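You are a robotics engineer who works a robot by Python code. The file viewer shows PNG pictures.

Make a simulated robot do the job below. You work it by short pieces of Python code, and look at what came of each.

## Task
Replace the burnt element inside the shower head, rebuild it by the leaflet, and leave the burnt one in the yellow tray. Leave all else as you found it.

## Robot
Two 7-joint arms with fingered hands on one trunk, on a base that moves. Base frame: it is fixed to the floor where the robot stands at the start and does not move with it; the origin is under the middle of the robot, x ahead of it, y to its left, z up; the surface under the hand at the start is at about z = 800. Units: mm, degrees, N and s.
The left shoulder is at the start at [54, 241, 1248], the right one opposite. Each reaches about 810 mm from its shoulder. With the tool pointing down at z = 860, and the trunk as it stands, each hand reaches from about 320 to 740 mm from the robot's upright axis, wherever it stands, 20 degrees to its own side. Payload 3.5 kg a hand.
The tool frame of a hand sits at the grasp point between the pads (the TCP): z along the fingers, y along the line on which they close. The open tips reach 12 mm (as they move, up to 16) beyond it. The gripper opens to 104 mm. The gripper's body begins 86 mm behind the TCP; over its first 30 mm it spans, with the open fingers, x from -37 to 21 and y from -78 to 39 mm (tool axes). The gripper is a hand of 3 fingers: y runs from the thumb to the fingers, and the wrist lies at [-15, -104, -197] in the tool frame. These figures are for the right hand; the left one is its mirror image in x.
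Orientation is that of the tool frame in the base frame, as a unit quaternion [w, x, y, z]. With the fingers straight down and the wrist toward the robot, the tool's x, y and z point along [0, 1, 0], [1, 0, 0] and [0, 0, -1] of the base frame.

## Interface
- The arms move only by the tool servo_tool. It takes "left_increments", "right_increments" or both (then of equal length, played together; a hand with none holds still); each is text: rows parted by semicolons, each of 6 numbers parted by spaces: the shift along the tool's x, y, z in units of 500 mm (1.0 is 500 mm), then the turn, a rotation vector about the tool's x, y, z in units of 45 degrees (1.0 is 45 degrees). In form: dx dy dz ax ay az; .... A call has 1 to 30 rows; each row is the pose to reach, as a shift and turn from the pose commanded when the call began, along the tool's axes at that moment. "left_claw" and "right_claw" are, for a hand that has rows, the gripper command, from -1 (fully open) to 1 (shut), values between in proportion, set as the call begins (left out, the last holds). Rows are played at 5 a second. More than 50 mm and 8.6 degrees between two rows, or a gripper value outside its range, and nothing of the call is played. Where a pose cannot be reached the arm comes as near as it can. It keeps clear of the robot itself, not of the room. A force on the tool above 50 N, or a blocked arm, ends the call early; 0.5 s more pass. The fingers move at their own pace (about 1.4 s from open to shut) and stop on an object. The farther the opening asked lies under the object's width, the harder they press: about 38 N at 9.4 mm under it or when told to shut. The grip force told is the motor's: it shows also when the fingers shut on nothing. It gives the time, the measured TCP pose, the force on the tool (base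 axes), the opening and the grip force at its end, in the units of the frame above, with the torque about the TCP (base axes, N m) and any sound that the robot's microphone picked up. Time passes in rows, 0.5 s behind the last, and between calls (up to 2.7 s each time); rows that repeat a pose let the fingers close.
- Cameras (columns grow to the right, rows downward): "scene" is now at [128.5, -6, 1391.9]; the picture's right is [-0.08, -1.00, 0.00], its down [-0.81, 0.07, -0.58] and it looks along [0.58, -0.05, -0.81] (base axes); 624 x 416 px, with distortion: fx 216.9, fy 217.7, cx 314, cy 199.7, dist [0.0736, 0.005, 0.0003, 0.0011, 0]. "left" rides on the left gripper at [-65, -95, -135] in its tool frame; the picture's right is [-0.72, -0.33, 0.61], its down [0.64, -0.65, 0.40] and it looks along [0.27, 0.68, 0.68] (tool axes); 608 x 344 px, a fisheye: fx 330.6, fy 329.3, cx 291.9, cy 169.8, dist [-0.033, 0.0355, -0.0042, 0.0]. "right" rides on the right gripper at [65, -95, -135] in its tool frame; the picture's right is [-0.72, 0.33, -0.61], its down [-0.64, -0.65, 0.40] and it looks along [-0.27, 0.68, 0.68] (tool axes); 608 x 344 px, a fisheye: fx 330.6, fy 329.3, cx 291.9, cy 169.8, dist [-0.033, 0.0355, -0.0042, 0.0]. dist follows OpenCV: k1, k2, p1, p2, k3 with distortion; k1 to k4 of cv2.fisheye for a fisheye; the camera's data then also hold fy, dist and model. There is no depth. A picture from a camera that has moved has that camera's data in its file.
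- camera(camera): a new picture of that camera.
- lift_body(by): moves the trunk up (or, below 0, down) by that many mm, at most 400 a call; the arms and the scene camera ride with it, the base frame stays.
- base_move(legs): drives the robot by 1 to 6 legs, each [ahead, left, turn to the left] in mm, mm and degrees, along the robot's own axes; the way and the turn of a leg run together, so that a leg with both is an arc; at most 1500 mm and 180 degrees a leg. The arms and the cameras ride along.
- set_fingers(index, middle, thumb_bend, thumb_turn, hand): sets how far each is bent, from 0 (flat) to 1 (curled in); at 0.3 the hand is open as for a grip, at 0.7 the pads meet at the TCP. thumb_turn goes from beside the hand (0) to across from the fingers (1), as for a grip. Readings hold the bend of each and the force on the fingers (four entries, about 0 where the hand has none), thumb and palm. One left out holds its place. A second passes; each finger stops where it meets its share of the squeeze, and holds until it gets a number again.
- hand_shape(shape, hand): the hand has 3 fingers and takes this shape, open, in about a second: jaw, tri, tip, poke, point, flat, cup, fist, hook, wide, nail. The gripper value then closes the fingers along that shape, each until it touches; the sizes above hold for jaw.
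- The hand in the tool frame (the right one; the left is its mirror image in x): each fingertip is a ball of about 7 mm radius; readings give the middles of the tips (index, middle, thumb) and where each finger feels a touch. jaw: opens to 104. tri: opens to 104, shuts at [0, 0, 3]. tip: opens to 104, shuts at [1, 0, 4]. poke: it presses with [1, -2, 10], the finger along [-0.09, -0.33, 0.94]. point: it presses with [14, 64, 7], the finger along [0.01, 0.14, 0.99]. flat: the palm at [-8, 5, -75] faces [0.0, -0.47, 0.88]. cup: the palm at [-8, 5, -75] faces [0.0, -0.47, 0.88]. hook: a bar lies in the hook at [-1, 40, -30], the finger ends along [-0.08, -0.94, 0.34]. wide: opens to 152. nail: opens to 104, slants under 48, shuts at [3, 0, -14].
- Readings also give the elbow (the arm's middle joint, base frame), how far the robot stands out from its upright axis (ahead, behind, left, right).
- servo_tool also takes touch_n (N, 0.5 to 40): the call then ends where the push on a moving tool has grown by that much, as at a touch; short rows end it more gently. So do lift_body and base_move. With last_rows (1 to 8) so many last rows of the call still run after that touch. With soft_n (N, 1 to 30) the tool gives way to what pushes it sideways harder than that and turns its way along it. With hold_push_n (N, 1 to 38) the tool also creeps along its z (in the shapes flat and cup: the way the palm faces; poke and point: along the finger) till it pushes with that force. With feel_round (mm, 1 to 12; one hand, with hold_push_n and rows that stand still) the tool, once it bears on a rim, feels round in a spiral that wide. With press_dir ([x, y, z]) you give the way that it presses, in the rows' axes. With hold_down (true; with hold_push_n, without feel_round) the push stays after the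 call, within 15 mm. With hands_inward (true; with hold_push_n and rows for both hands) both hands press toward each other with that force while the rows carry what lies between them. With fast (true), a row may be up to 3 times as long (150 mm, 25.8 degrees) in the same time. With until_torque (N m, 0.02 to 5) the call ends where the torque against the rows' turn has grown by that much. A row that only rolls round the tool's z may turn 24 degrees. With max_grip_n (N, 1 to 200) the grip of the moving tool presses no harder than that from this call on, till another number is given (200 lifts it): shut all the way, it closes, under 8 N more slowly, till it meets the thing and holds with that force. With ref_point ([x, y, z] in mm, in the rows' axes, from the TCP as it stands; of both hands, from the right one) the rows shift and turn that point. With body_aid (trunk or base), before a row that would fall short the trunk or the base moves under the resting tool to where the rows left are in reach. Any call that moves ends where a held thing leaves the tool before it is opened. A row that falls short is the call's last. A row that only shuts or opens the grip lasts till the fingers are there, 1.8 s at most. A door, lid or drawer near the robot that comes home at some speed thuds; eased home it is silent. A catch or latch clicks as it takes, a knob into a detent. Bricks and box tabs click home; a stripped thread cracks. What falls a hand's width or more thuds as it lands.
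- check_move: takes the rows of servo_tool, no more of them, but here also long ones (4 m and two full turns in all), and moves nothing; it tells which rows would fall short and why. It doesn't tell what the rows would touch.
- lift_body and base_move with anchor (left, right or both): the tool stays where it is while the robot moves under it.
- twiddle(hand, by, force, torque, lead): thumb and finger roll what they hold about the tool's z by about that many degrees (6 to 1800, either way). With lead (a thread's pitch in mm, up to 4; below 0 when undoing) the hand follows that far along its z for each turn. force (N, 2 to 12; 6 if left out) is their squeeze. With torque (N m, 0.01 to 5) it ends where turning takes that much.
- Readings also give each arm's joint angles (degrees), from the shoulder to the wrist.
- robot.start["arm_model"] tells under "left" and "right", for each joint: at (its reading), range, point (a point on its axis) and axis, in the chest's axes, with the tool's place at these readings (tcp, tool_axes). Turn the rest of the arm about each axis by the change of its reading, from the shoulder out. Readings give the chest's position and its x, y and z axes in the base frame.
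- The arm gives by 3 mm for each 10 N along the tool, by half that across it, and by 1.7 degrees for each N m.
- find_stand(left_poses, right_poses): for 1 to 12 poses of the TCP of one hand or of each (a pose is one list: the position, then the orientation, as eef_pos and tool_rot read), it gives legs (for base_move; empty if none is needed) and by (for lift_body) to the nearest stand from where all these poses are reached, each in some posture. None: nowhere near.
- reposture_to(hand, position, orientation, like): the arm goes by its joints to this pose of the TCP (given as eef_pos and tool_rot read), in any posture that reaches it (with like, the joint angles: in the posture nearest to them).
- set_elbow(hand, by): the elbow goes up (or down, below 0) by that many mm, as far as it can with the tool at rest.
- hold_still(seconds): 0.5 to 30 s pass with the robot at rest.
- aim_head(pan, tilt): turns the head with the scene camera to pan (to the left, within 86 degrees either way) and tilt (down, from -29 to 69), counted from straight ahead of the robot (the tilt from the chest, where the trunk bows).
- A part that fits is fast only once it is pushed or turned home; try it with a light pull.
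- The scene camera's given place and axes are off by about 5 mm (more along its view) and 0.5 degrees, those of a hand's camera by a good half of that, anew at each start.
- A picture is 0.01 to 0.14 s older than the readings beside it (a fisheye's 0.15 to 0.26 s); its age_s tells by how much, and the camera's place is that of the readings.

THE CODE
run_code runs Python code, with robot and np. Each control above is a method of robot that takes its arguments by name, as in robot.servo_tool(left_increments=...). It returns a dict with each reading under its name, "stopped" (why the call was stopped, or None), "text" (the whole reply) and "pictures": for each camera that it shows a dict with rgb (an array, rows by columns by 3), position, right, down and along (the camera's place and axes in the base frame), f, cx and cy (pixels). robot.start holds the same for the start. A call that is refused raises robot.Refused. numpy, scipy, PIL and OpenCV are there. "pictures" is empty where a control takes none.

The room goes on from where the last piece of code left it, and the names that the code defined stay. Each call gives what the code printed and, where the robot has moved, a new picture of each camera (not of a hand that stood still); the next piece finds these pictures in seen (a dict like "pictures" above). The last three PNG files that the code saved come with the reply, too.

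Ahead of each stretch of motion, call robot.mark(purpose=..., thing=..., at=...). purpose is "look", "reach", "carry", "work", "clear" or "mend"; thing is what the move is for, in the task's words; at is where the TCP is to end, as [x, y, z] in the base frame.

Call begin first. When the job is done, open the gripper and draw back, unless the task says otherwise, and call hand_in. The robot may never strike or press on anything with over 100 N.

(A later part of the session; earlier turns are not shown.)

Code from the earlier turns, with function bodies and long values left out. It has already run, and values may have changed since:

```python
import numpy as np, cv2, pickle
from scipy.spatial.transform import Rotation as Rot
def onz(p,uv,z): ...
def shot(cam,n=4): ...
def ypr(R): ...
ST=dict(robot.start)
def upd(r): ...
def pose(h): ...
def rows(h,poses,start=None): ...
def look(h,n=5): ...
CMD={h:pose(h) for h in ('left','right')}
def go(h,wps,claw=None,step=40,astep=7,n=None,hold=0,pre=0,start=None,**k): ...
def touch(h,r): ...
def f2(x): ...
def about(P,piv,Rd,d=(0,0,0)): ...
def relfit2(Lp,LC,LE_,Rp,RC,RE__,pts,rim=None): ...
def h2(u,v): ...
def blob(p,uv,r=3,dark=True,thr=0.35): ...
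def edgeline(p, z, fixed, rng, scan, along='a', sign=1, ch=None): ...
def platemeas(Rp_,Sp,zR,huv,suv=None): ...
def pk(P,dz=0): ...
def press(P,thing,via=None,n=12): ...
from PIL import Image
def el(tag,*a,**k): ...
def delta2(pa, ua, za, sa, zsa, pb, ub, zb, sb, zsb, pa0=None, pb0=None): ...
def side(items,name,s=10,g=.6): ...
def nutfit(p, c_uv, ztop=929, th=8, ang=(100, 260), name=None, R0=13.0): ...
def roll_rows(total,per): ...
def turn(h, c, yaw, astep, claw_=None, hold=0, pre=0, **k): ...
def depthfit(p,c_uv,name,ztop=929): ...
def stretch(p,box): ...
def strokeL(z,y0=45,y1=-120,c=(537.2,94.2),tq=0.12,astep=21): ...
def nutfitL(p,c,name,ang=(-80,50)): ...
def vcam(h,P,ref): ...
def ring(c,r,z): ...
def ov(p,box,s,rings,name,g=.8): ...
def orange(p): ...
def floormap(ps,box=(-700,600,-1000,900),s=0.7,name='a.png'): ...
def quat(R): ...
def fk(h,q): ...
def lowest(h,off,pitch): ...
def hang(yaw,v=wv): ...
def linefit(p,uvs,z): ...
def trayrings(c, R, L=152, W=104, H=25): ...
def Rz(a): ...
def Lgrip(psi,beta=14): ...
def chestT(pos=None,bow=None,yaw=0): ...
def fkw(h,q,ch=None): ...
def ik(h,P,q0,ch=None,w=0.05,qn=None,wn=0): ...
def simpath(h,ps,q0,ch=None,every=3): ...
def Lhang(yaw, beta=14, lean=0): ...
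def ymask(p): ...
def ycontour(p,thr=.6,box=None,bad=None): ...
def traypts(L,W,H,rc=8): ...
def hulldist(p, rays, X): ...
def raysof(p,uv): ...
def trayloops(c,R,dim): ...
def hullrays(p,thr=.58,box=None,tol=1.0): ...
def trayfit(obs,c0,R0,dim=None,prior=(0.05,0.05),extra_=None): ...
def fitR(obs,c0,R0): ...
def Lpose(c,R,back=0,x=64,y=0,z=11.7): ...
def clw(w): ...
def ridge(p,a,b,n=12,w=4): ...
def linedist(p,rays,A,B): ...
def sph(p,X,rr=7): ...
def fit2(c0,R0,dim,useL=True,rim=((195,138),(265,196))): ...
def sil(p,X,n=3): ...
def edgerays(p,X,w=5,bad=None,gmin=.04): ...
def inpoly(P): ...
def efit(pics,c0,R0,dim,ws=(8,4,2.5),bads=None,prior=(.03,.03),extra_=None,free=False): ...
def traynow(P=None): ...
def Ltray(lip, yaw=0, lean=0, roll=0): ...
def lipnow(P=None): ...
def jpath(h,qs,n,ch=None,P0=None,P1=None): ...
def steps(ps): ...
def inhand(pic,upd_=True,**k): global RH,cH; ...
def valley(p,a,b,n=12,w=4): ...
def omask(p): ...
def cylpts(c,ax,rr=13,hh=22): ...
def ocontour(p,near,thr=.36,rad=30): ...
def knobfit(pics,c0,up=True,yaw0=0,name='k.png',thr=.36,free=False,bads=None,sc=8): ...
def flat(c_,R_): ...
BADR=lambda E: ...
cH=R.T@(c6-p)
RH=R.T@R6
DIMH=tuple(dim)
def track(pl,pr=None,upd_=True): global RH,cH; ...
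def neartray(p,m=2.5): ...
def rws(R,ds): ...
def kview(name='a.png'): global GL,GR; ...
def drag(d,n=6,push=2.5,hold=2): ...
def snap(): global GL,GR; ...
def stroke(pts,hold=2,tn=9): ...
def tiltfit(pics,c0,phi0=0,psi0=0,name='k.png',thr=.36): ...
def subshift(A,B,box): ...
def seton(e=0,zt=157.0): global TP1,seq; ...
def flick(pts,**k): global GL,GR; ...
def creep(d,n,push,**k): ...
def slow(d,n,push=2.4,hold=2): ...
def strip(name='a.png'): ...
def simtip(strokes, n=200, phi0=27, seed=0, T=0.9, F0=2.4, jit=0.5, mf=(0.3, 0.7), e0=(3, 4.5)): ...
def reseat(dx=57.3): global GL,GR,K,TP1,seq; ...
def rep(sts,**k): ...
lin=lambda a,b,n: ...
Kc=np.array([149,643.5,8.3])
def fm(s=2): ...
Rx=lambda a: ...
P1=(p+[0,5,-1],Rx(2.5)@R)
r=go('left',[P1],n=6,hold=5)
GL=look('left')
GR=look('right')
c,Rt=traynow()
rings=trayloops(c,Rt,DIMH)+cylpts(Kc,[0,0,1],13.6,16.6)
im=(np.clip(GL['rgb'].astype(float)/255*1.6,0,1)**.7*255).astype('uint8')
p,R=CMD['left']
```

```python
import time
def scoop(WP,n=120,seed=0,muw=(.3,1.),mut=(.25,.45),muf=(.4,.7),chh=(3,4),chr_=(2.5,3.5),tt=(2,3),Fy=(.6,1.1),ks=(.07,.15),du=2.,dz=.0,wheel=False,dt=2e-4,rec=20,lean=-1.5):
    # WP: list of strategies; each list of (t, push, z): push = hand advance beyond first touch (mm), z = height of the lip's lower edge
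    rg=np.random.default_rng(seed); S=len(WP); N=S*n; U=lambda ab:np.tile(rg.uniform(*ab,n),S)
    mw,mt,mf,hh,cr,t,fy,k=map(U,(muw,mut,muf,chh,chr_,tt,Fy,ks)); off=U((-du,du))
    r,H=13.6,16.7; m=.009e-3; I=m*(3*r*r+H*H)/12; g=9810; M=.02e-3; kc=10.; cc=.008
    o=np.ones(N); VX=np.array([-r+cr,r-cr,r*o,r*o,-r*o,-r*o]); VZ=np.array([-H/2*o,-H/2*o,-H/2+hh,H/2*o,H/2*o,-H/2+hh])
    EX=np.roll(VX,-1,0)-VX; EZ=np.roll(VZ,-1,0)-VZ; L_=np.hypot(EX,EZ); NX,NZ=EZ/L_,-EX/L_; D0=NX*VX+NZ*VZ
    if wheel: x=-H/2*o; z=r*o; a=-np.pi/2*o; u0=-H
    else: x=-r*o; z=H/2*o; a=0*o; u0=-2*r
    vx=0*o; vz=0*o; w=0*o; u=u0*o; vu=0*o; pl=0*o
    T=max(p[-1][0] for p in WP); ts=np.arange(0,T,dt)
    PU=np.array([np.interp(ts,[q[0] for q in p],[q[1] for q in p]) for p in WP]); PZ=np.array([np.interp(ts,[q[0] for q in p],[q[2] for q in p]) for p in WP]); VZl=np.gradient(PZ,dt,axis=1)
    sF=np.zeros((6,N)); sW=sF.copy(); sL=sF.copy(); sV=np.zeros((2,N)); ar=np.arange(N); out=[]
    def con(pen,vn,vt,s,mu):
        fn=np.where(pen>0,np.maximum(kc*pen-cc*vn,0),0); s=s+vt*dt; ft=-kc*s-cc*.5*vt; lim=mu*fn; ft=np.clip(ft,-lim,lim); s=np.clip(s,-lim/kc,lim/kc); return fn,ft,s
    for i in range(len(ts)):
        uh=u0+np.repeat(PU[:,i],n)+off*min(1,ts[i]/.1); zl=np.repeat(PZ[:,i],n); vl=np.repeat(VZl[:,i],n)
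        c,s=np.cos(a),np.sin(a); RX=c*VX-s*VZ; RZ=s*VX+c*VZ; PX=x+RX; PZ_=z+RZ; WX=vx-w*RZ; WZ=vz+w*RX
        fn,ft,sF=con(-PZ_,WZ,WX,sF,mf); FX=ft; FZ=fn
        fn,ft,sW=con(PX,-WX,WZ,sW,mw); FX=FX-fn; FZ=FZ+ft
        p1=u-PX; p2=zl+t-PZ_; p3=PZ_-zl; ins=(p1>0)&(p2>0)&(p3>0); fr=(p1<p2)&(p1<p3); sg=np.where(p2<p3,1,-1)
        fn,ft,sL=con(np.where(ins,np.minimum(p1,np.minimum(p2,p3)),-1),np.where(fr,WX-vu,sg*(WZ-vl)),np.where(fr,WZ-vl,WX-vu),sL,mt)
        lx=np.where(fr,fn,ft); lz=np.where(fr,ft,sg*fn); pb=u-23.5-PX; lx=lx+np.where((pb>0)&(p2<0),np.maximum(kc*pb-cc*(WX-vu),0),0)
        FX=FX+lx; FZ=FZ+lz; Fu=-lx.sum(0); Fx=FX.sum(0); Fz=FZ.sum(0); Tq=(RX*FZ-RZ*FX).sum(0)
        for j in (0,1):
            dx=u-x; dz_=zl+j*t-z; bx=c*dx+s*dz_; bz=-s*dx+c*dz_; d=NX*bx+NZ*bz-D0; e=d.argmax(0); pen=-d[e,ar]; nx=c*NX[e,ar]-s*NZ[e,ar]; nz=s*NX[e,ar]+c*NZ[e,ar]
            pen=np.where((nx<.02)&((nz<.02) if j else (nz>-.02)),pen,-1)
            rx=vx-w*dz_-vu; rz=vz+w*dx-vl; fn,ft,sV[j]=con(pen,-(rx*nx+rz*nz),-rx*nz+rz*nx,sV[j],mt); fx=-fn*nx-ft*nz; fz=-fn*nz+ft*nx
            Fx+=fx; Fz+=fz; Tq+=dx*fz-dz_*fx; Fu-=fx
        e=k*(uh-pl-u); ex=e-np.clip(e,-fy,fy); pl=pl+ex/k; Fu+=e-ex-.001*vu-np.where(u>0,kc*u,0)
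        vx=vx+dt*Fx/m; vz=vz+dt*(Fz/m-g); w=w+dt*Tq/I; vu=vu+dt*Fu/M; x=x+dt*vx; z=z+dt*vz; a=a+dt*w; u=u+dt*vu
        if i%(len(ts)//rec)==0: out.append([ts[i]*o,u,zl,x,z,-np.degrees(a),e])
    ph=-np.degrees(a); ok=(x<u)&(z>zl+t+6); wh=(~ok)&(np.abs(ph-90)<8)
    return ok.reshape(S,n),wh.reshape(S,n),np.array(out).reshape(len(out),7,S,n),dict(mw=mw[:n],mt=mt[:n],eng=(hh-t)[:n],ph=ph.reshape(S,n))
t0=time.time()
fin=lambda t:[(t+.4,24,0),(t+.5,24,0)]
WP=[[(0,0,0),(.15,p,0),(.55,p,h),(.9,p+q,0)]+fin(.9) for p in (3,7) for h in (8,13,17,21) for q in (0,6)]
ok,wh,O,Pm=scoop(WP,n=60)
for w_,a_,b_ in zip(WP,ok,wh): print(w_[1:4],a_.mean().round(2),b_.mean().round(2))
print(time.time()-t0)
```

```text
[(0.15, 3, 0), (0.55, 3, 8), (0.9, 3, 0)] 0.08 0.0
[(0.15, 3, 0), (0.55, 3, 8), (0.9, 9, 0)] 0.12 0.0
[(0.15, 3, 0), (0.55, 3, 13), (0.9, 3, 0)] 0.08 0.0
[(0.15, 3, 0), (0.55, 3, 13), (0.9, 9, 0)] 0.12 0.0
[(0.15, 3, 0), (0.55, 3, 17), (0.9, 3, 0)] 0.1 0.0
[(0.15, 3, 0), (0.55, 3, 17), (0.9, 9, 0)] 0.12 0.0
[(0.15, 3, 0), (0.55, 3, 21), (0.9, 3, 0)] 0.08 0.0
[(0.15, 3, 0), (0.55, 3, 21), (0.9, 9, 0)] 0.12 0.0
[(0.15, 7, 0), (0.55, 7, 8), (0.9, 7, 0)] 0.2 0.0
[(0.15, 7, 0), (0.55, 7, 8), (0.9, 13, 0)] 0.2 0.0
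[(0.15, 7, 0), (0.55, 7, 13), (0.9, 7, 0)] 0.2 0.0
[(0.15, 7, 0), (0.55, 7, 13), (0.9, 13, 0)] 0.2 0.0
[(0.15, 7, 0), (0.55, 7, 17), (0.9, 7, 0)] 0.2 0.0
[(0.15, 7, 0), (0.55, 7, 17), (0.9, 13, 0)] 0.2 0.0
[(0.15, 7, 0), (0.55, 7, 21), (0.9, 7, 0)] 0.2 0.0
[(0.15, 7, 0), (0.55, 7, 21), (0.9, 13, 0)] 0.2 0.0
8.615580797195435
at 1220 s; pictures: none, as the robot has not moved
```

```python
np.set_printoptions(linewidth=200,suppress=True)
for j in range(5):
    print('mw %.2f mt %.2f eng %.2f'%(Pm['mw'][j],Pm['mt'][j],Pm['eng'][j]),ok[15,j])
    print(np.round(O[::2,:,15,j].T,1))
```

```text
mw 0.75 mt 0.33 eng 0.96 False
[[  0.    0.1   0.3   0.4   0.6   0.7   0.8   1.    1.1   1.3]
 [-27.2 -26.4 -28.9 -29.7 -29.3 -29.6 -27.9 -26.3 -26.3 -26.3]
 [  0.    0.    6.8  14.2  20.4  12.    3.6   0.    0.    0. ]
 [-13.6 -13.6 -15.1 -15.8 -15.7 -15.7 -14.5 -13.5 -13.5 -13.5]
 [  8.3   8.3  11.9  15.8  19.1  14.6  10.2   8.4   8.4   8.4]
 [ -0.   -0.   14.   28.3  40.3  24.    7.4  -0.   -0.   -0. ]
 [  0.    0.6   0.9   1.    1.    1.    1.    1.    1.    1. ]]
mw 0.49 mt 0.29 eng 0.66 False
[[  0.    0.1   0.3   0.4   0.6   0.7   0.8   1.    1.1   1.3]
 [-27.2 -26.3 -28.9 -29.8 -28.9 -29.4 -27.6 -25.1 -25.1 -25.1]
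 [  0.    0.    6.8  14.2  20.4  12.    3.6   0.    0.    0. ]
 [-13.6 -13.6 -15.2 -15.9 -15.6 -15.8 -14.7 -13.6 -13.6 -13.6]
 [  8.3   8.4  12.   15.9  19.6  15.1  10.6   9.4   9.4   9.4]
 [ -0.    0.2  14.3  28.6  42.1  25.8   9.    0.3   0.3   0.3]
 [  0.    0.5   0.8   0.9   0.8   0.9   0.9   0.9   0.9   0.9]]
mw 0.33 mt 0.27 eng 1.10 True
[[  0.    0.1   0.3   0.4   0.6   0.7   0.8   1.    1.1   1.3]
 [-27.2 -23.4 -20.7 -21.2 -20.  -17.6 -16.7 -15.3  -8.6  -4.6]
 [  0.    0.    6.8  14.2  20.4  12.    3.6   0.    0.    0. ]
 [-13.6 -13.7 -15.9 -15.2  -8.6  -8.5  -8.3  -8.3  -8.5  -8.3]
 [  8.3  10.4  15.8  22.   14.1  13.6  13.6  13.7  15.6  15.6]
 [ -0.    0.3  26.7  49.5  90.8  90.   90.   90.   90.2  90. ]
 [  0.    0.4   0.1   0.1   0.    0.    0.2   0.5   0.1   0. ]]
mw 0.31 mt 0.37 eng 0.96 True
[[  0.    0.1   0.3   0.4   0.6   0.7   0.8   1.    1.1   1.3]
 [-27.2 -26.3 -26.3 -26.4 -25.7 -18.9 -16.3 -13.3  -9.5  -5.6]
 [  0.    0.    6.8  14.2  20.4  12.    3.6   0.    0.    0. ]
 [-13.6 -13.6 -13.6 -13.6 -13.6 -14.  -13.6 -13.6 -13.6 -13.6]
 [  8.3   8.3  15.2  22.5  29.5  22.8  14.6  11.1  11.1  11.1]
 [ -0.   -0.    0.1   0.1  -0.    3.2   0.    0.    0.   -0. ]
 [  0.    0.4   0.5   0.5   0.4   0.1   0.    0.1   0.1   0.1]]
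mw 0.87 mt 0.31 eng 1.15 False
[[  0.    0.1   0.3   0.4   0.6   0.7   0.8   1.    1.1   1.3]
 [-27.2 -26.  -28.7 -29.6 -28.9 -29.5 -27.6 -25.9 -25.9 -25.9]
 [  0.    0.    6.8  14.2  20.4  12.    3.6   0.    0.    0. ]
 [-13.6 -13.6 -15.2 -15.9 -15.7 -15.8 -14.6 -13.6 -13.6 -13.6]
 [  8.3   8.4  12.   15.9  19.3  14.8  10.3   8.4   8.4   8.4]
 [ -0.    0.1  14.3  28.7  41.1  24.7   8.    0.3   0.3   0.3]
 [  0.    0.6   0.6   0.6   0.6   0.6   0.6   0.6   0.6   0.6]]
at 1220 s; pictures: none, as the robot has not moved
```

```python
t0=time.time()
WP=[[(0,0,0),(.15,p,0),(.55,p,16),(.9,p+q,h),(1.3,p+q2,5),(1.4,p+q2,5)] for p in (3,7) for h in (22,26,30,34) for q,q2 in ((0,12),(6,12),(12,14))]
ok,wh,O,Pm=scoop(WP,n=60)
for w_,a_,b_,ph in zip(WP,ok,wh,Pm['ph']): print(w_[1:5],a_.mean().round(2),b_.mean().round(2),np.histogram(ph,[-200,-10,10,80,100,170,190,400])[0])
WP=[[(0,0,0),(.15,p,0),(.4,p,h),(.65,p+q,0),(.9,14,0),(1.,14,0)] for p in (3,5,8) for h in (4,7,10) for q in (0,4)]
ok,wh,O,Pm=scoop(WP,n=60,wheel=True)
for w_,a_,b_ in zip(WP,ok,wh): print(w_[1:4],a_.mean().round(2),b_.mean().round(2))
print(time.time()-t0)
```

```text
[(0.15, 3, 0), (0.55, 3, 16), (0.9, 3, 22), (1.3, 15, 5)] 0.1 0.02 [ 0  7 52  1  0  0  0]
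[(0.15, 3, 0), (0.55, 3, 16), (0.9, 9, 22), (1.3, 15, 5)] 0.08 0.0 [ 0  7 53  0  0  0  0]
[(0.15, 3, 0), (0.55, 3, 16), (0.9, 15, 22), (1.3, 17, 5)] 0.03 0.0 [ 0  7 53  0  0  0  0]
[(0.15, 3, 0), (0.55, 3, 16), (0.9, 3, 26), (1.3, 15, 5)] 0.1 0.12 [ 0  6 47  7  0  0  0]
[(0.15, 3, 0), (0.55, 3, 16), (0.9, 9, 26), (1.3, 15, 5)] 0.08 0.05 [ 0  7 50  3  0  0  0]
[(0.15, 3, 0), (0.55, 3, 16), (0.9, 15, 26), (1.3, 17, 5)] 0.05 0.05 [ 0  7 50  3  0  0  0]
[(0.15, 3, 0), (0.55, 3, 16), (0.9, 3, 30), (1.3, 15, 5)] 0.1 0.45 [ 0 12 21 27  0  0  0]
[(0.15, 3, 0), (0.55, 3, 16), (0.9, 9, 30), (1.3, 15, 5)] 0.08 0.25 [ 0  6 39 15  0  0  0]
[(0.15, 3, 0), (0.55, 3, 16), (0.9, 15, 30), (1.3, 17, 5)] 0.05 0.17 [ 0 10 40 10  0  0  0]
[(0.15, 3, 0), (0.55, 3, 16), (0.9, 3, 34), (1.3, 15, 5)] 0.1 0.8 [ 2 10  0 48  0  0  0]
[(0.15, 3, 0), (0.55, 3, 16), (0.9, 9, 34), (1.3, 15, 5)] 0.1 0.48 [ 1 11 19 29  0  0  0]
[(0.15, 3, 0), (0.55, 3, 16), (0.9, 15, 34), (1.3, 17, 5)] 0.08 0.33 [ 0 15 23 21  0  0  0]
[(0.15, 7, 0), (0.55, 7, 16), (0.9, 7, 22), (1.3, 19, 5)] 0.18 0.02 [ 2 10 47  1  0  0  0]
[(0.15, 7, 0), (0.55, 7, 16), (0.9, 13, 22), (1.3, 19, 5)] 0.13 0.02 [ 2 10 47  1  0  0  0]
[(0.15, 7, 0), (0.55, 7, 16), (0.9, 19, 22), (1.3, 21, 5)] 0.02 0.02 [ 2 10 47  1  0  0  0]
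[(0.15, 7, 0), (0.55, 7, 16), (0.9, 7, 26), (1.3, 19, 5)] 0.18 0.02 [ 1 11 47  1  0  0  0]
[(0.15, 7, 0), (0.55, 7, 16), (0.9, 13, 26), (1.3, 19, 5)] 0.13 0.02 [ 2 10 47  1  0  0  0]
[(0.15, 7, 0), (0.55, 7, 16), (0.9, 19, 26), (1.3, 21, 5)] 0.03 0.02 [ 2 10 47  1  0  0  0]
[(0.15, 7, 0), (0.55, 7, 16), (0.9, 7, 30), (1.3, 19, 5)] 0.18 0.23 [ 0 11 35 14  0  0  0]
[(0.15, 7, 0), (0.55, 7, 16), (0.9, 13, 30), (1.3, 19, 5)] 0.13 0.08 [ 2 14 39  5  0  0  0]
[(0.15, 7, 0), (0.55, 7, 16), (0.9, 19, 30), (1.3, 21, 5)] 0.05 0.08 [ 1 14 40  5  0  0  0]
[(0.15, 7, 0), (0.55, 7, 16), (0.9, 7, 34), (1.3, 19, 5)] 0.18 0.77 [ 0 11  3 46  0  0  0]
[(0.15, 7, 0), (0.55, 7, 16), (0.9, 13, 34), (1.3, 19, 5)] 0.18 0.25 [ 2 19 21 15  0  1  1]
[(0.15, 7, 0), (0.55, 7, 16), (0.9, 19, 34), (1.3, 21, 5)] 0.03 0.22 [ 1 22 24 13  0  0  0]
[(0.15, 3, 0), (0.4, 3, 4), (0.65, 3, 0)] 0.68 0.32
[(0.15, 3, 0), (0.4, 3, 4), (0.65, 7, 0)] 0.9 0.1
[(0.15, 3, 0), (0.4, 3, 7), (0.65, 3, 0)] 0.62 0.38
[(0.15, 3, 0), (0.4, 3, 7), (0.65, 7, 0)] 0.9 0.1
[(0.15, 3, 0), (0.4, 3, 10), (0.65, 3, 0)] 0.55 0.45
[(0.15, 3, 0), (0.4, 3, 10), (0.65, 7, 0)] 0.9 0.1
[(0.15, 5, 0), (0.4, 5, 4), (0.65, 5, 0)] 0.88 0.12
[(0.15, 5, 0), (0.4, 5, 4), (0.65, 9, 0)] 0.9 0.1
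[(0.15, 5, 0), (0.4, 5, 7), (0.65, 5, 0)] 0.87 0.13
[(0.15, 5, 0), (0.4, 5, 7), (0.65, 9, 0)] 0.9 0.1
[(0.15, 5, 0), (0.4, 5, 10), (0.65, 5, 0)] 0.8 0.2
[(0.15, 5, 0), (0.4, 5, 10), (0.65, 9, 0)] 0.9 0.1
[(0.15, 8, 0), (0.4, 8, 4), (0.65, 8, 0)] 0.9 0.1
[(0.15, 8, 0), (0.4, 8, 4), (0.65, 12, 0)] 0.9 0.1
[(0.15, 8, 0), (0.4, 8, 7), (0.65, 8, 0)] 0.9 0.1
[(0.15, 8, 0), (0.4, 8, 7), (0.65, 12, 0)] 0.9 0.1
[(0.15, 8, 0), (0.4, 8, 10), (0.65, 8, 0)] 0.9 0.1
[(0.15, 8, 0), (0.4, 8, 10), (0.65, 12, 0)] 0.9 0.1
17.84753441810608
at 1220 s; pictures: none, as the robot has not moved
```

```python
t0=time.time()
WP=[[(0,0,0),(.15,p,0),(.55,p2,16),(1.0,p3,h),(1.1,p3,h),(1.25,-6,h),(1.5,-6,h)] for p,p2 in ((3,3),(7,7),(7,2)) for h in (32,36,40) for p3 in (2,6,10,14)]
ok,wh,O,Pm=scoop(WP,n=50)
ok2,wh2,O2,Pm2=scoop(WP,n=50,chh=(.3,2),chr_=(.3,2))
for w_,a_,b_,ph,a2,b2,ph2 in zip(WP,ok,wh,Pm['ph'],ok2,wh2,Pm2['ph']): print([q[1:] for q in w_[1:4]],a_.mean().round(2),b_.mean().round(2),np.histogram(ph,[-200,-10,10,80,100,170,190,400])[0],'|',a2.mean().round(2),b2.mean().round(2),np.histogram(ph2,[-200,-10,10,80,100,170,190,400])[0])
print(time.time()-t0)
```

```text
[(3, 0), (3, 16), (2, 32)] 0.0 0.24 [ 0 29  6 15  0  0  0] | 0.0 0.0 [ 0 50  0  0  0  0  0]
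[(3, 0), (3, 16), (6, 32)] 0.0 0.56 [ 0 19  2 29  0  0  0] | 0.0 0.0 [ 0 49  1  0  0  0  0]
[(3, 0), (3, 16), (10, 32)] 0.0 0.44 [ 0 25  3 22  0  0  0] | 0.0 0.12 [ 0 40  4  6  0  0  0]
[(3, 0), (3, 16), (14, 32)] 0.0 0.46 [ 0 27  0 23  0  0  0] | 0.0 0.18 [ 0 32  9  9  0  0  0]
[(3, 0), (3, 16), (2, 36)] 0.0 0.36 [ 0 23  8 19  0  0  0] | 0.0 0.0 [ 0 50  0  0  0  0  0]
[(3, 0), (3, 16), (6, 36)] 0.0 0.9 [ 0  5  0 45  0  0  0] | 0.0 0.0 [ 0 49  1  0  0  0  0]
[(3, 0), (3, 16), (10, 36)] 0.0 0.82 [ 0  7  1 41  1  0  0] | 0.0 0.12 [ 0 31 12  7  0  0  0]
[(3, 0), (3, 16), (14, 36)] 0.0 0.72 [ 0 14  0 36  0  0  0] | 0.0 0.46 [ 0 17  9 24  0  0  0]
[(3, 0), (3, 16), (2, 40)] 0.0 0.52 [ 0 20  3 27  0  0  0] | 0.0 0.0 [ 0 50  0  0  0  0  0]
[(3, 0), (3, 16), (6, 40)] 0.0 0.92 [ 0  3  0 47  0  0  0] | 0.0 0.0 [ 0 49  1  0  0  0  0]
[(3, 0), (3, 16), (10, 40)] 0.0 0.72 [ 0 13  0 36  0  1  0] | 0.0 0.1 [ 0 38  7  5  0  0  0]
[(3, 0), (3, 16), (14, 40)] 0.0 0.64 [ 0 17  1 32  0  0  0] | 0.0 0.32 [ 0 19 15 16  0  0  0]
[(7, 0), (7, 16), (2, 32)] 0.0 0.02 [ 0 42  6  2  0  0  0] | 0.0 0.0 [ 0 50  0  0  0  0  0]
[(7, 0), (7, 16), (6, 32)] 0.0 0.44 [ 0 26  1 23  0  0  0] | 0.0 0.0 [ 0 50  0  0  0  0  0]
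[(7, 0), (7, 16), (10, 32)] 0.0 0.28 [ 0 33  3 14  0  0  0] | 0.0 0.1 [ 0 42  3  5  0  0  0]
[(7, 0), (7, 16), (14, 32)] 0.0 0.32 [ 0 31  2 17  0  0  0] | 0.0 0.18 [ 0 32  9  9  0  0  0]
[(7, 0), (7, 16), (2, 36)] 0.0 0.2 [ 0 34  5 11  0  0  0] | 0.0 0.0 [ 0 50  0  0  0  0  0]
[(7, 0), (7, 16), (6, 36)] 0.0 0.7 [ 0 15  0 35  0  0  0] | 0.0 0.0 [ 0 50  0  0  0  0  0]
[(7, 0), (7, 16), (10, 36)] 0.0 0.6 [ 0 19  0 30  1  0  0] | 0.0 0.1 [ 0 30 15  5  0  0  0]
[(7, 0), (7, 16), (14, 36)] 0.0 0.7 [ 0 14  0 35  1  0  0] | 0.0 0.46 [ 0 12 15 23  0  0  0]
[(7, 0), (7, 16), (2, 40)] 0.0 0.34 [ 0 22  9 19  0  0  0] | 0.0 0.0 [ 0 50  0  0  0  0  0]
[(7, 0), (7, 16), (6, 40)] 0.0 0.7 [ 0 14  1 35  0  0  0] | 0.0 0.0 [ 0 50  0  0  0  0  0]
[(7, 0), (7, 16), (10, 40)] 0.0 0.66 [ 0 16  0 33  0  1  0] | 0.0 0.1 [ 0 35 10  5  0  0  0]
[(7, 0), (7, 16), (14, 40)] 0.0 0.7 [ 0 14  0 35  1  0  0] | 0.0 0.44 [ 0 14 13 23  0  0  0]
[(7, 0), (2, 16), (2, 32)] 0.0 0.18 [ 0 35  5 10  0  0  0] | 0.0 0.0 [ 0 50  0  0  0  0  0]
[(7, 0), (2, 16), (6, 32)] 0.0 0.46 [ 0 24  3 23  0  0  0] | 0.0 0.0 [ 0 50  0  0  0  0  0]
[(7, 0), (2, 16), (10, 32)] 0.0 0.3 [ 0 31  4 15  0  0  0] | 0.0 0.1 [ 0 45  0  5  0  0  0]
[(7, 0), (2, 16), (14, 32)] 0.0 0.3 [ 0 33  1 16  0  0  0] | 0.0 0.1 [ 0 41  4  5  0  0  0]
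[(7, 0), (2, 16), (2, 36)] 0.0 0.28 [ 0 28  6 16  0  0  0] | 0.0 0.0 [ 0 50  0  0  0  0  0]
[(7, 0), (2, 16), (6, 36)] 0.0 0.82 [ 0  8  0 42  0  0  0] | 0.0 0.0 [ 0 50  0  0  0  0  0]
[(7, 0), (2, 16), (10, 36)] 0.0 0.74 [ 0 13  0 37  0  0  0] | 0.0 0.04 [ 0 37 11  2  0  0  0]
[(7, 0), (2, 16), (14, 36)] 0.0 0.58 [ 0 21  0 29  0  0  0] | 0.0 0.28 [ 0 31  4 15  0  0  0]
[(7, 0), (2, 16), (2, 40)] 0.0 0.4 [ 0 23  5 22  0  0  0] | 0.0 0.0 [ 0 50  0  0  0  0  0]
[(7, 0), (2, 16), (6, 40)] 0.0 0.74 [ 0  7  2 41  0  0  0] | 0.0 0.0 [ 0 50  0  0  0  0  0]
[(7, 0), (2, 16), (10, 40)] 0.0 0.76 [ 0 12  0 38  0  0  0] | 0.0 0.02 [ 0 46  3  1  0  0  0]
[(7, 0), (2, 16), (14, 40)] 0.0 0.74 [ 0 13  0 37  0  0  0] | 0.0 0.22 [ 0 33  5 12  0  0  0]
32.9076132774353
at 1220 s; pictures: none, as the robot has not moved
```

```python
p,R=CMD['left']; print(p,ypr(R))
P1=(p+[0.5,5,-2.5],Rx(2.3)@R)
print(lipnow(P1))
r=go('left',[P1],n=6,hold=5)
print(r.get('left_mean force'))
f=fm(1.5); GL=look('left');GR=look('right'); track(GL,GR); print(np.round(cH,1),ST['stands out'],ST['left_finger forces'])
im=(np.clip(GL['rgb'].astype(float)/255*1.6,0,1)**.7*255).astype('uint8')
Image.fromarray(im[264:344,350:490]).resize((1400,800),Image.BICUBIC).save('c.png')
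```

```text
[176.84 607.26 143.91] [-1.42  2.29 12.76]
(array([176.95, 639.19,  -0.18]), array([-1.27,  3.93,  1.18]))
left p [177.3 611.4 141.8] ypr [-1.6   2.24 14.82] F [0.1, -0.7, 2.2] T [-0.12, -0.12, 0.01] w 100.0 g 22.5 | t 1221.8
[-0.01, -1.38, 2.38]
  mean F [-0.47 -1.26  2.45] T [-0.14, -0.12, 0.02] w 100.0 [[-7.8, 53.1, -9.1], [10.2, 52.9, 4.7], [0.4, -47.3, -12.9]]
 efit [ 1.6 -5.9  0.6 -4.   0.1  0.4  0.   0.   0. ] med 0.27 [87, 53]
  lip [178.3 626.8  -1.2] [-0.9 -0.2  1.2] moved [  1.2 -11.   -1.4] [ 0.4 -4.   0. ]
[-27.7  -0.4  62.5] [393.0, 240.0, 357.0, 513.0] [9.2, 9.9, 0.1, 0.0, 18.6, 0.1]
at 1223 s; pictures: scene, left, c.png
```

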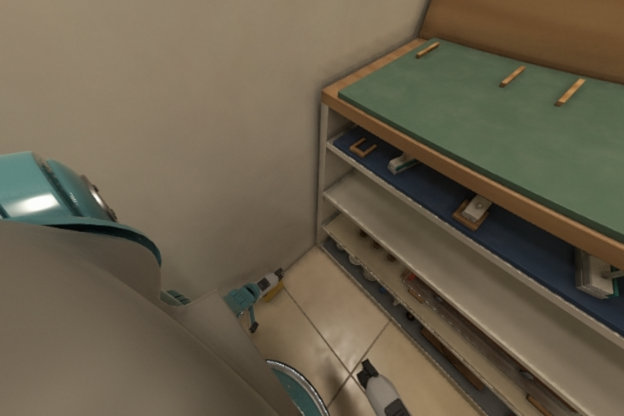

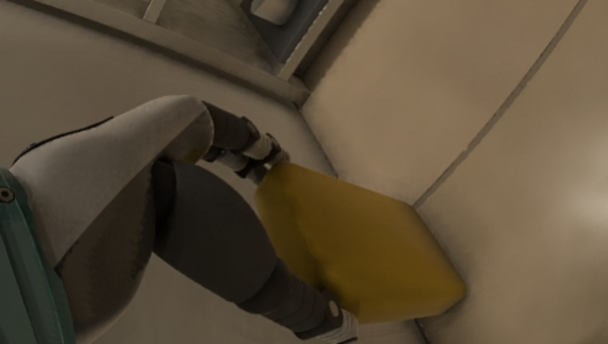

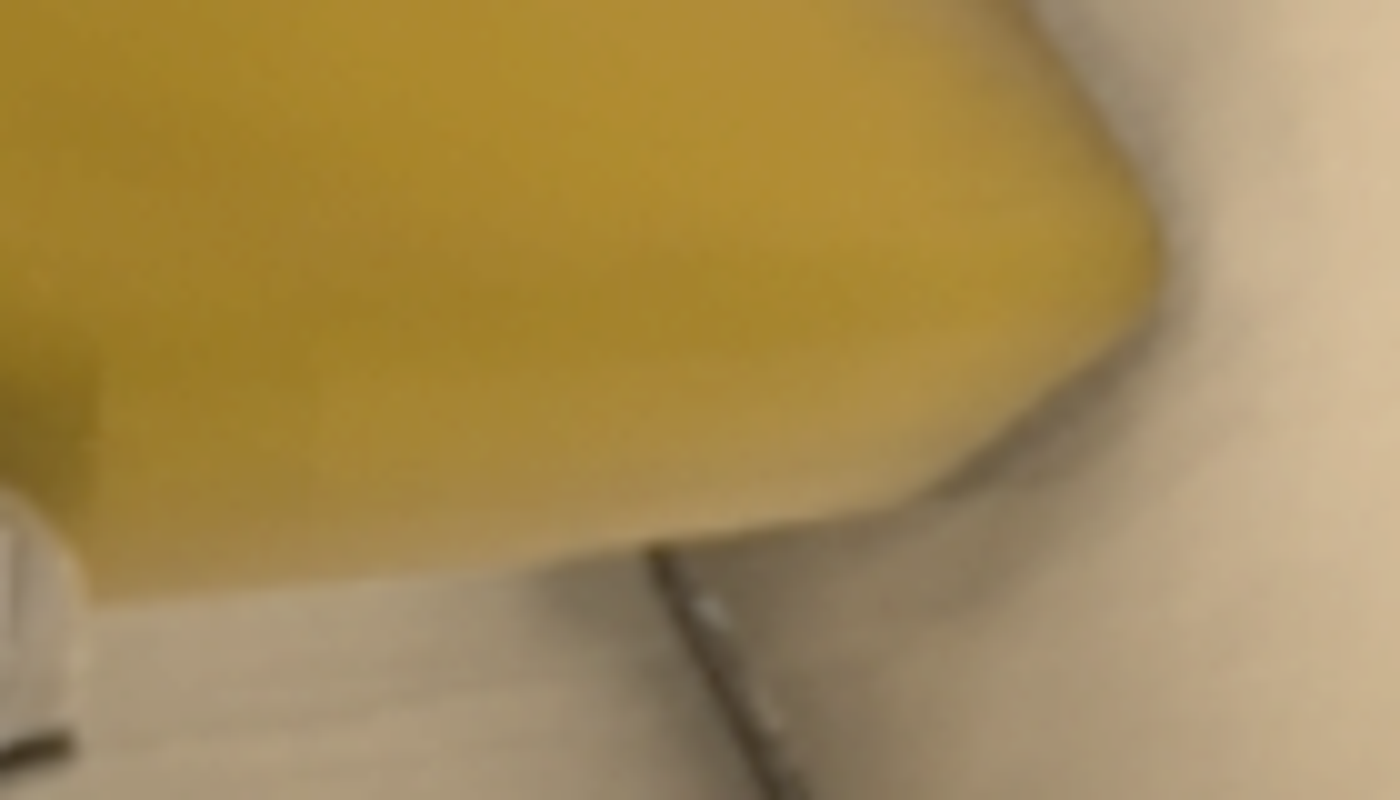

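```python
for uv in [(415.3,318.5),(420,330),(427,343),(303,110),(315,135),(335,175)]: print('wall',uv,np.round(onz(GL,uv,0),1))
for uv in [(441,313.5),(466,293)]: print('tray',uv,np.round(onz(GL,uv,3),1))
c,Rt=traynow()
rings=trayloops(c,Rt,DIMH)+cylpts(Kc,[0,0,1],13.6,16.6)
ov(GL,(240,90,480,344),4.5,rings,'a.png',g=.6)
ov(GR,(130,50,250,150),9,rings,'b.png',g=.6)
```

```text
wall (415.3, 318.5) [140.9 654.5  -0. ]
wall (420, 330) [129.9 656.    0. ]
wall (427, 343) [116.6 656.2   0. ]
wall (303, 110) [456.5 637.    0. ]
wall (315, 135) [400.  643.2   0. ]
wall (335, 175) [326.2 649.8   0. ]
tray (441, 313.5) [129.8 630.3   3. ]
tray (466, 293) [130.1 603.4   3. ]
at 1223 s; pictures: a.png, b.png
```

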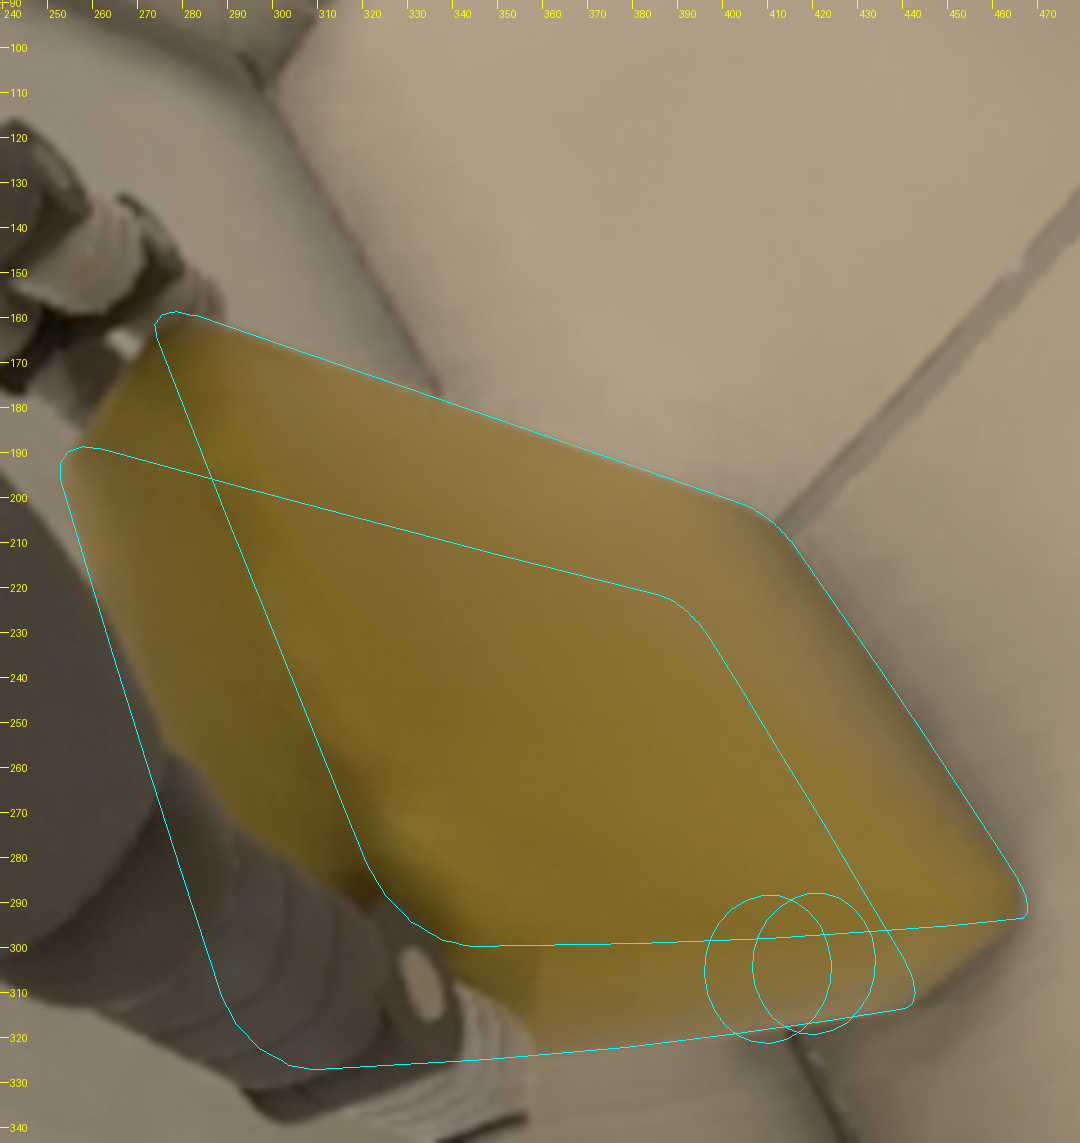

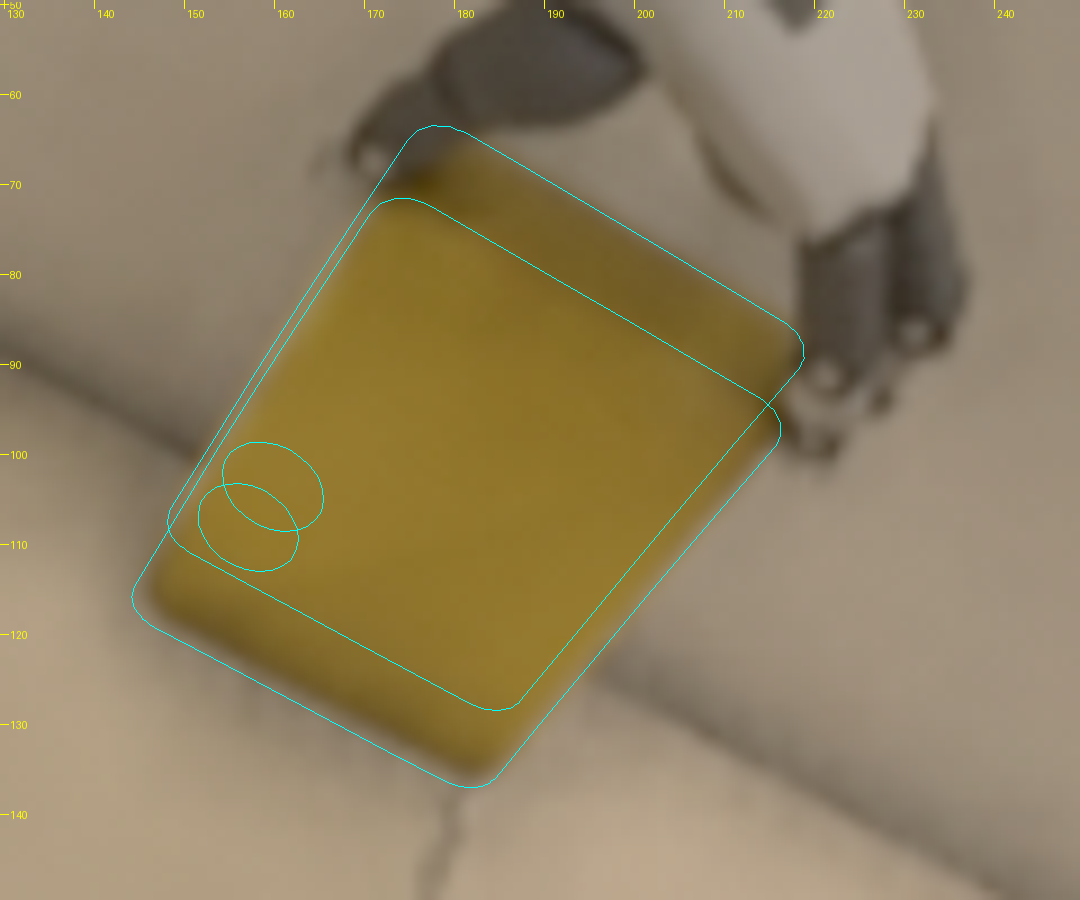

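```python
Ry=lambda a:Rot.from_euler('y',a,degrees=True).as_matrix()
P1=about(CMD['left'],np.array([215,627,0.]),Ry(-1.6),(0,0,0))
print(P1[0],lipnow(P1))
r=go('left',[P1],n=4,hold=5)
print(r.get('left_mean force'))
f=fm(1.5); GL=look('left');GR=look('right'); track(GL,GR); print(np.round(cH,1),ST['stands out'],ST['left_finger forces'])
def sl(name='c.png',box=(350,264,490,344)):
    im=(np.clip(GL['rgb'].astype(float)/255*1.6,0,1)**.7*255).astype('uint8')
    Image.fromarray(im).crop(box).resize(((box[2]-box[0])*8,(box[3]-box[1])*8),Image.BICUBIC).save(name)
sl()
```

```text
[173.57 612.33 140.3 ] (array([178.07, 628.15,  -2.67]), array([-0.91, -0.05, -0.23]))
left p [176.2 613.9 138.9] ypr [-1.55  3.64 15.25] F [1.1, -0.5, 4.6] T [-0.1, 0.07, 0.02] w 100.1 g 22.0 | t 1225.4
[0.66, -0.36, 4.24]
  mean F [ 0.92 -0.03  4.46] T [-0.07, 0.07, -0.03] w 100.7 [[-7.1, 52.5, -9.0], [10.5, 52.8, 5.2], [0.0, -47.3, -12.5]]
 efit [-1.   4.5  1.   2.2  0.7 -0.2  0.   0.   0. ] med 0.29 [76, 56]
  lip [178.2 638.   -2. ] [-1.1  2.4  0.7] moved [-1.8  7.4  2.1] [-0.2  2.2  0.7]
[-23.1  -1.5  62.7] [389.0, 240.0, 358.0, 513.0] [9.2, 9.7, 0.0, 0.1, 19.5, 0.0]
at 1227 s; pictures: scene, c.png
```

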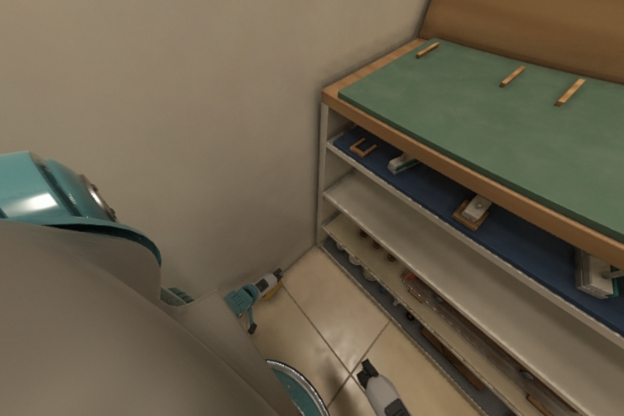

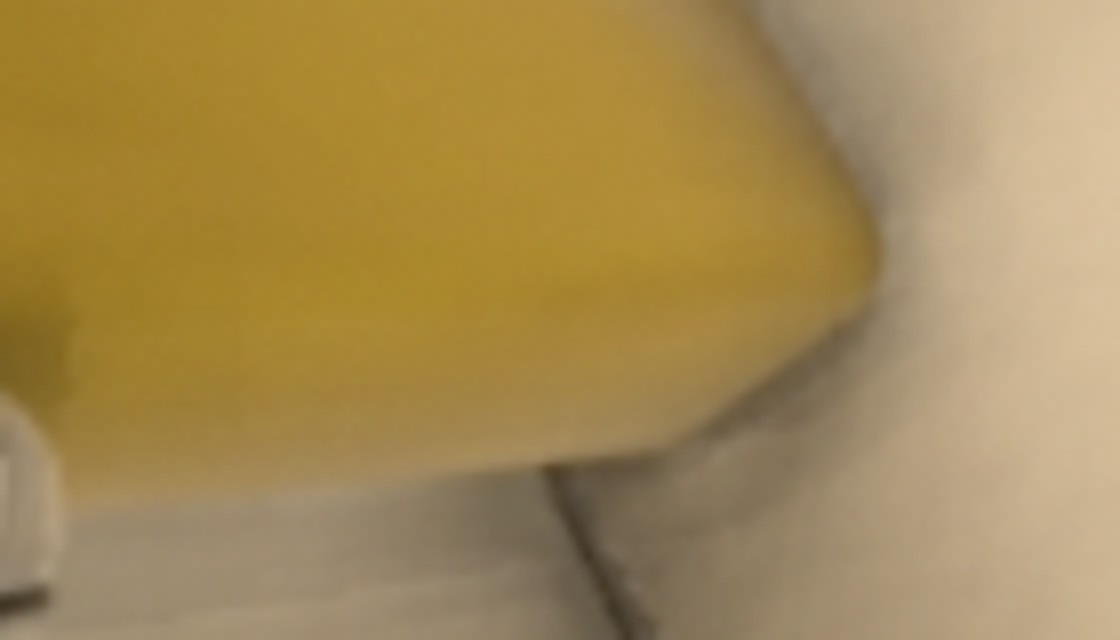

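```python
c,Rt=traynow()
rings=trayloops(c,Rt,DIMH)
ov(GL,(240,90,480,344),4.5,rings,'a.png',g=.6)
Image.fromarray((np.clip(GR['rgb'][0:200,60:320]/255*1.3,0,1)**.7*255).astype('uint8')).resize((1300,1000),Image.BICUBIC).save('b.png')
GS=shot('scene',5)
Image.fromarray((np.clip(GS['rgb'][240:380,180:360]/255*1.3,0,1)**.7*255).astype('uint8')).resize((1260,980),Image.BICUBIC).save('c.png')
for uv in [(418,322),(428,343)]: print('wall',uv,np.round(onz(GL,uv,0),1))
for uv in [(433,319.5),(459,301)]: print('tray',uv,np.round(onz(GL,uv,2),1))
```

```text
wall (418, 322) [136.1 656.8  -0. ]
wall (428, 343) [115.5 658.    0. ]
tray (433, 319.5) [129.3 642.5   2. ]
tray (459, 301) [128.1 615.2   2. ]
at 1227 s; pictures: a.png, b.png, c.png
```

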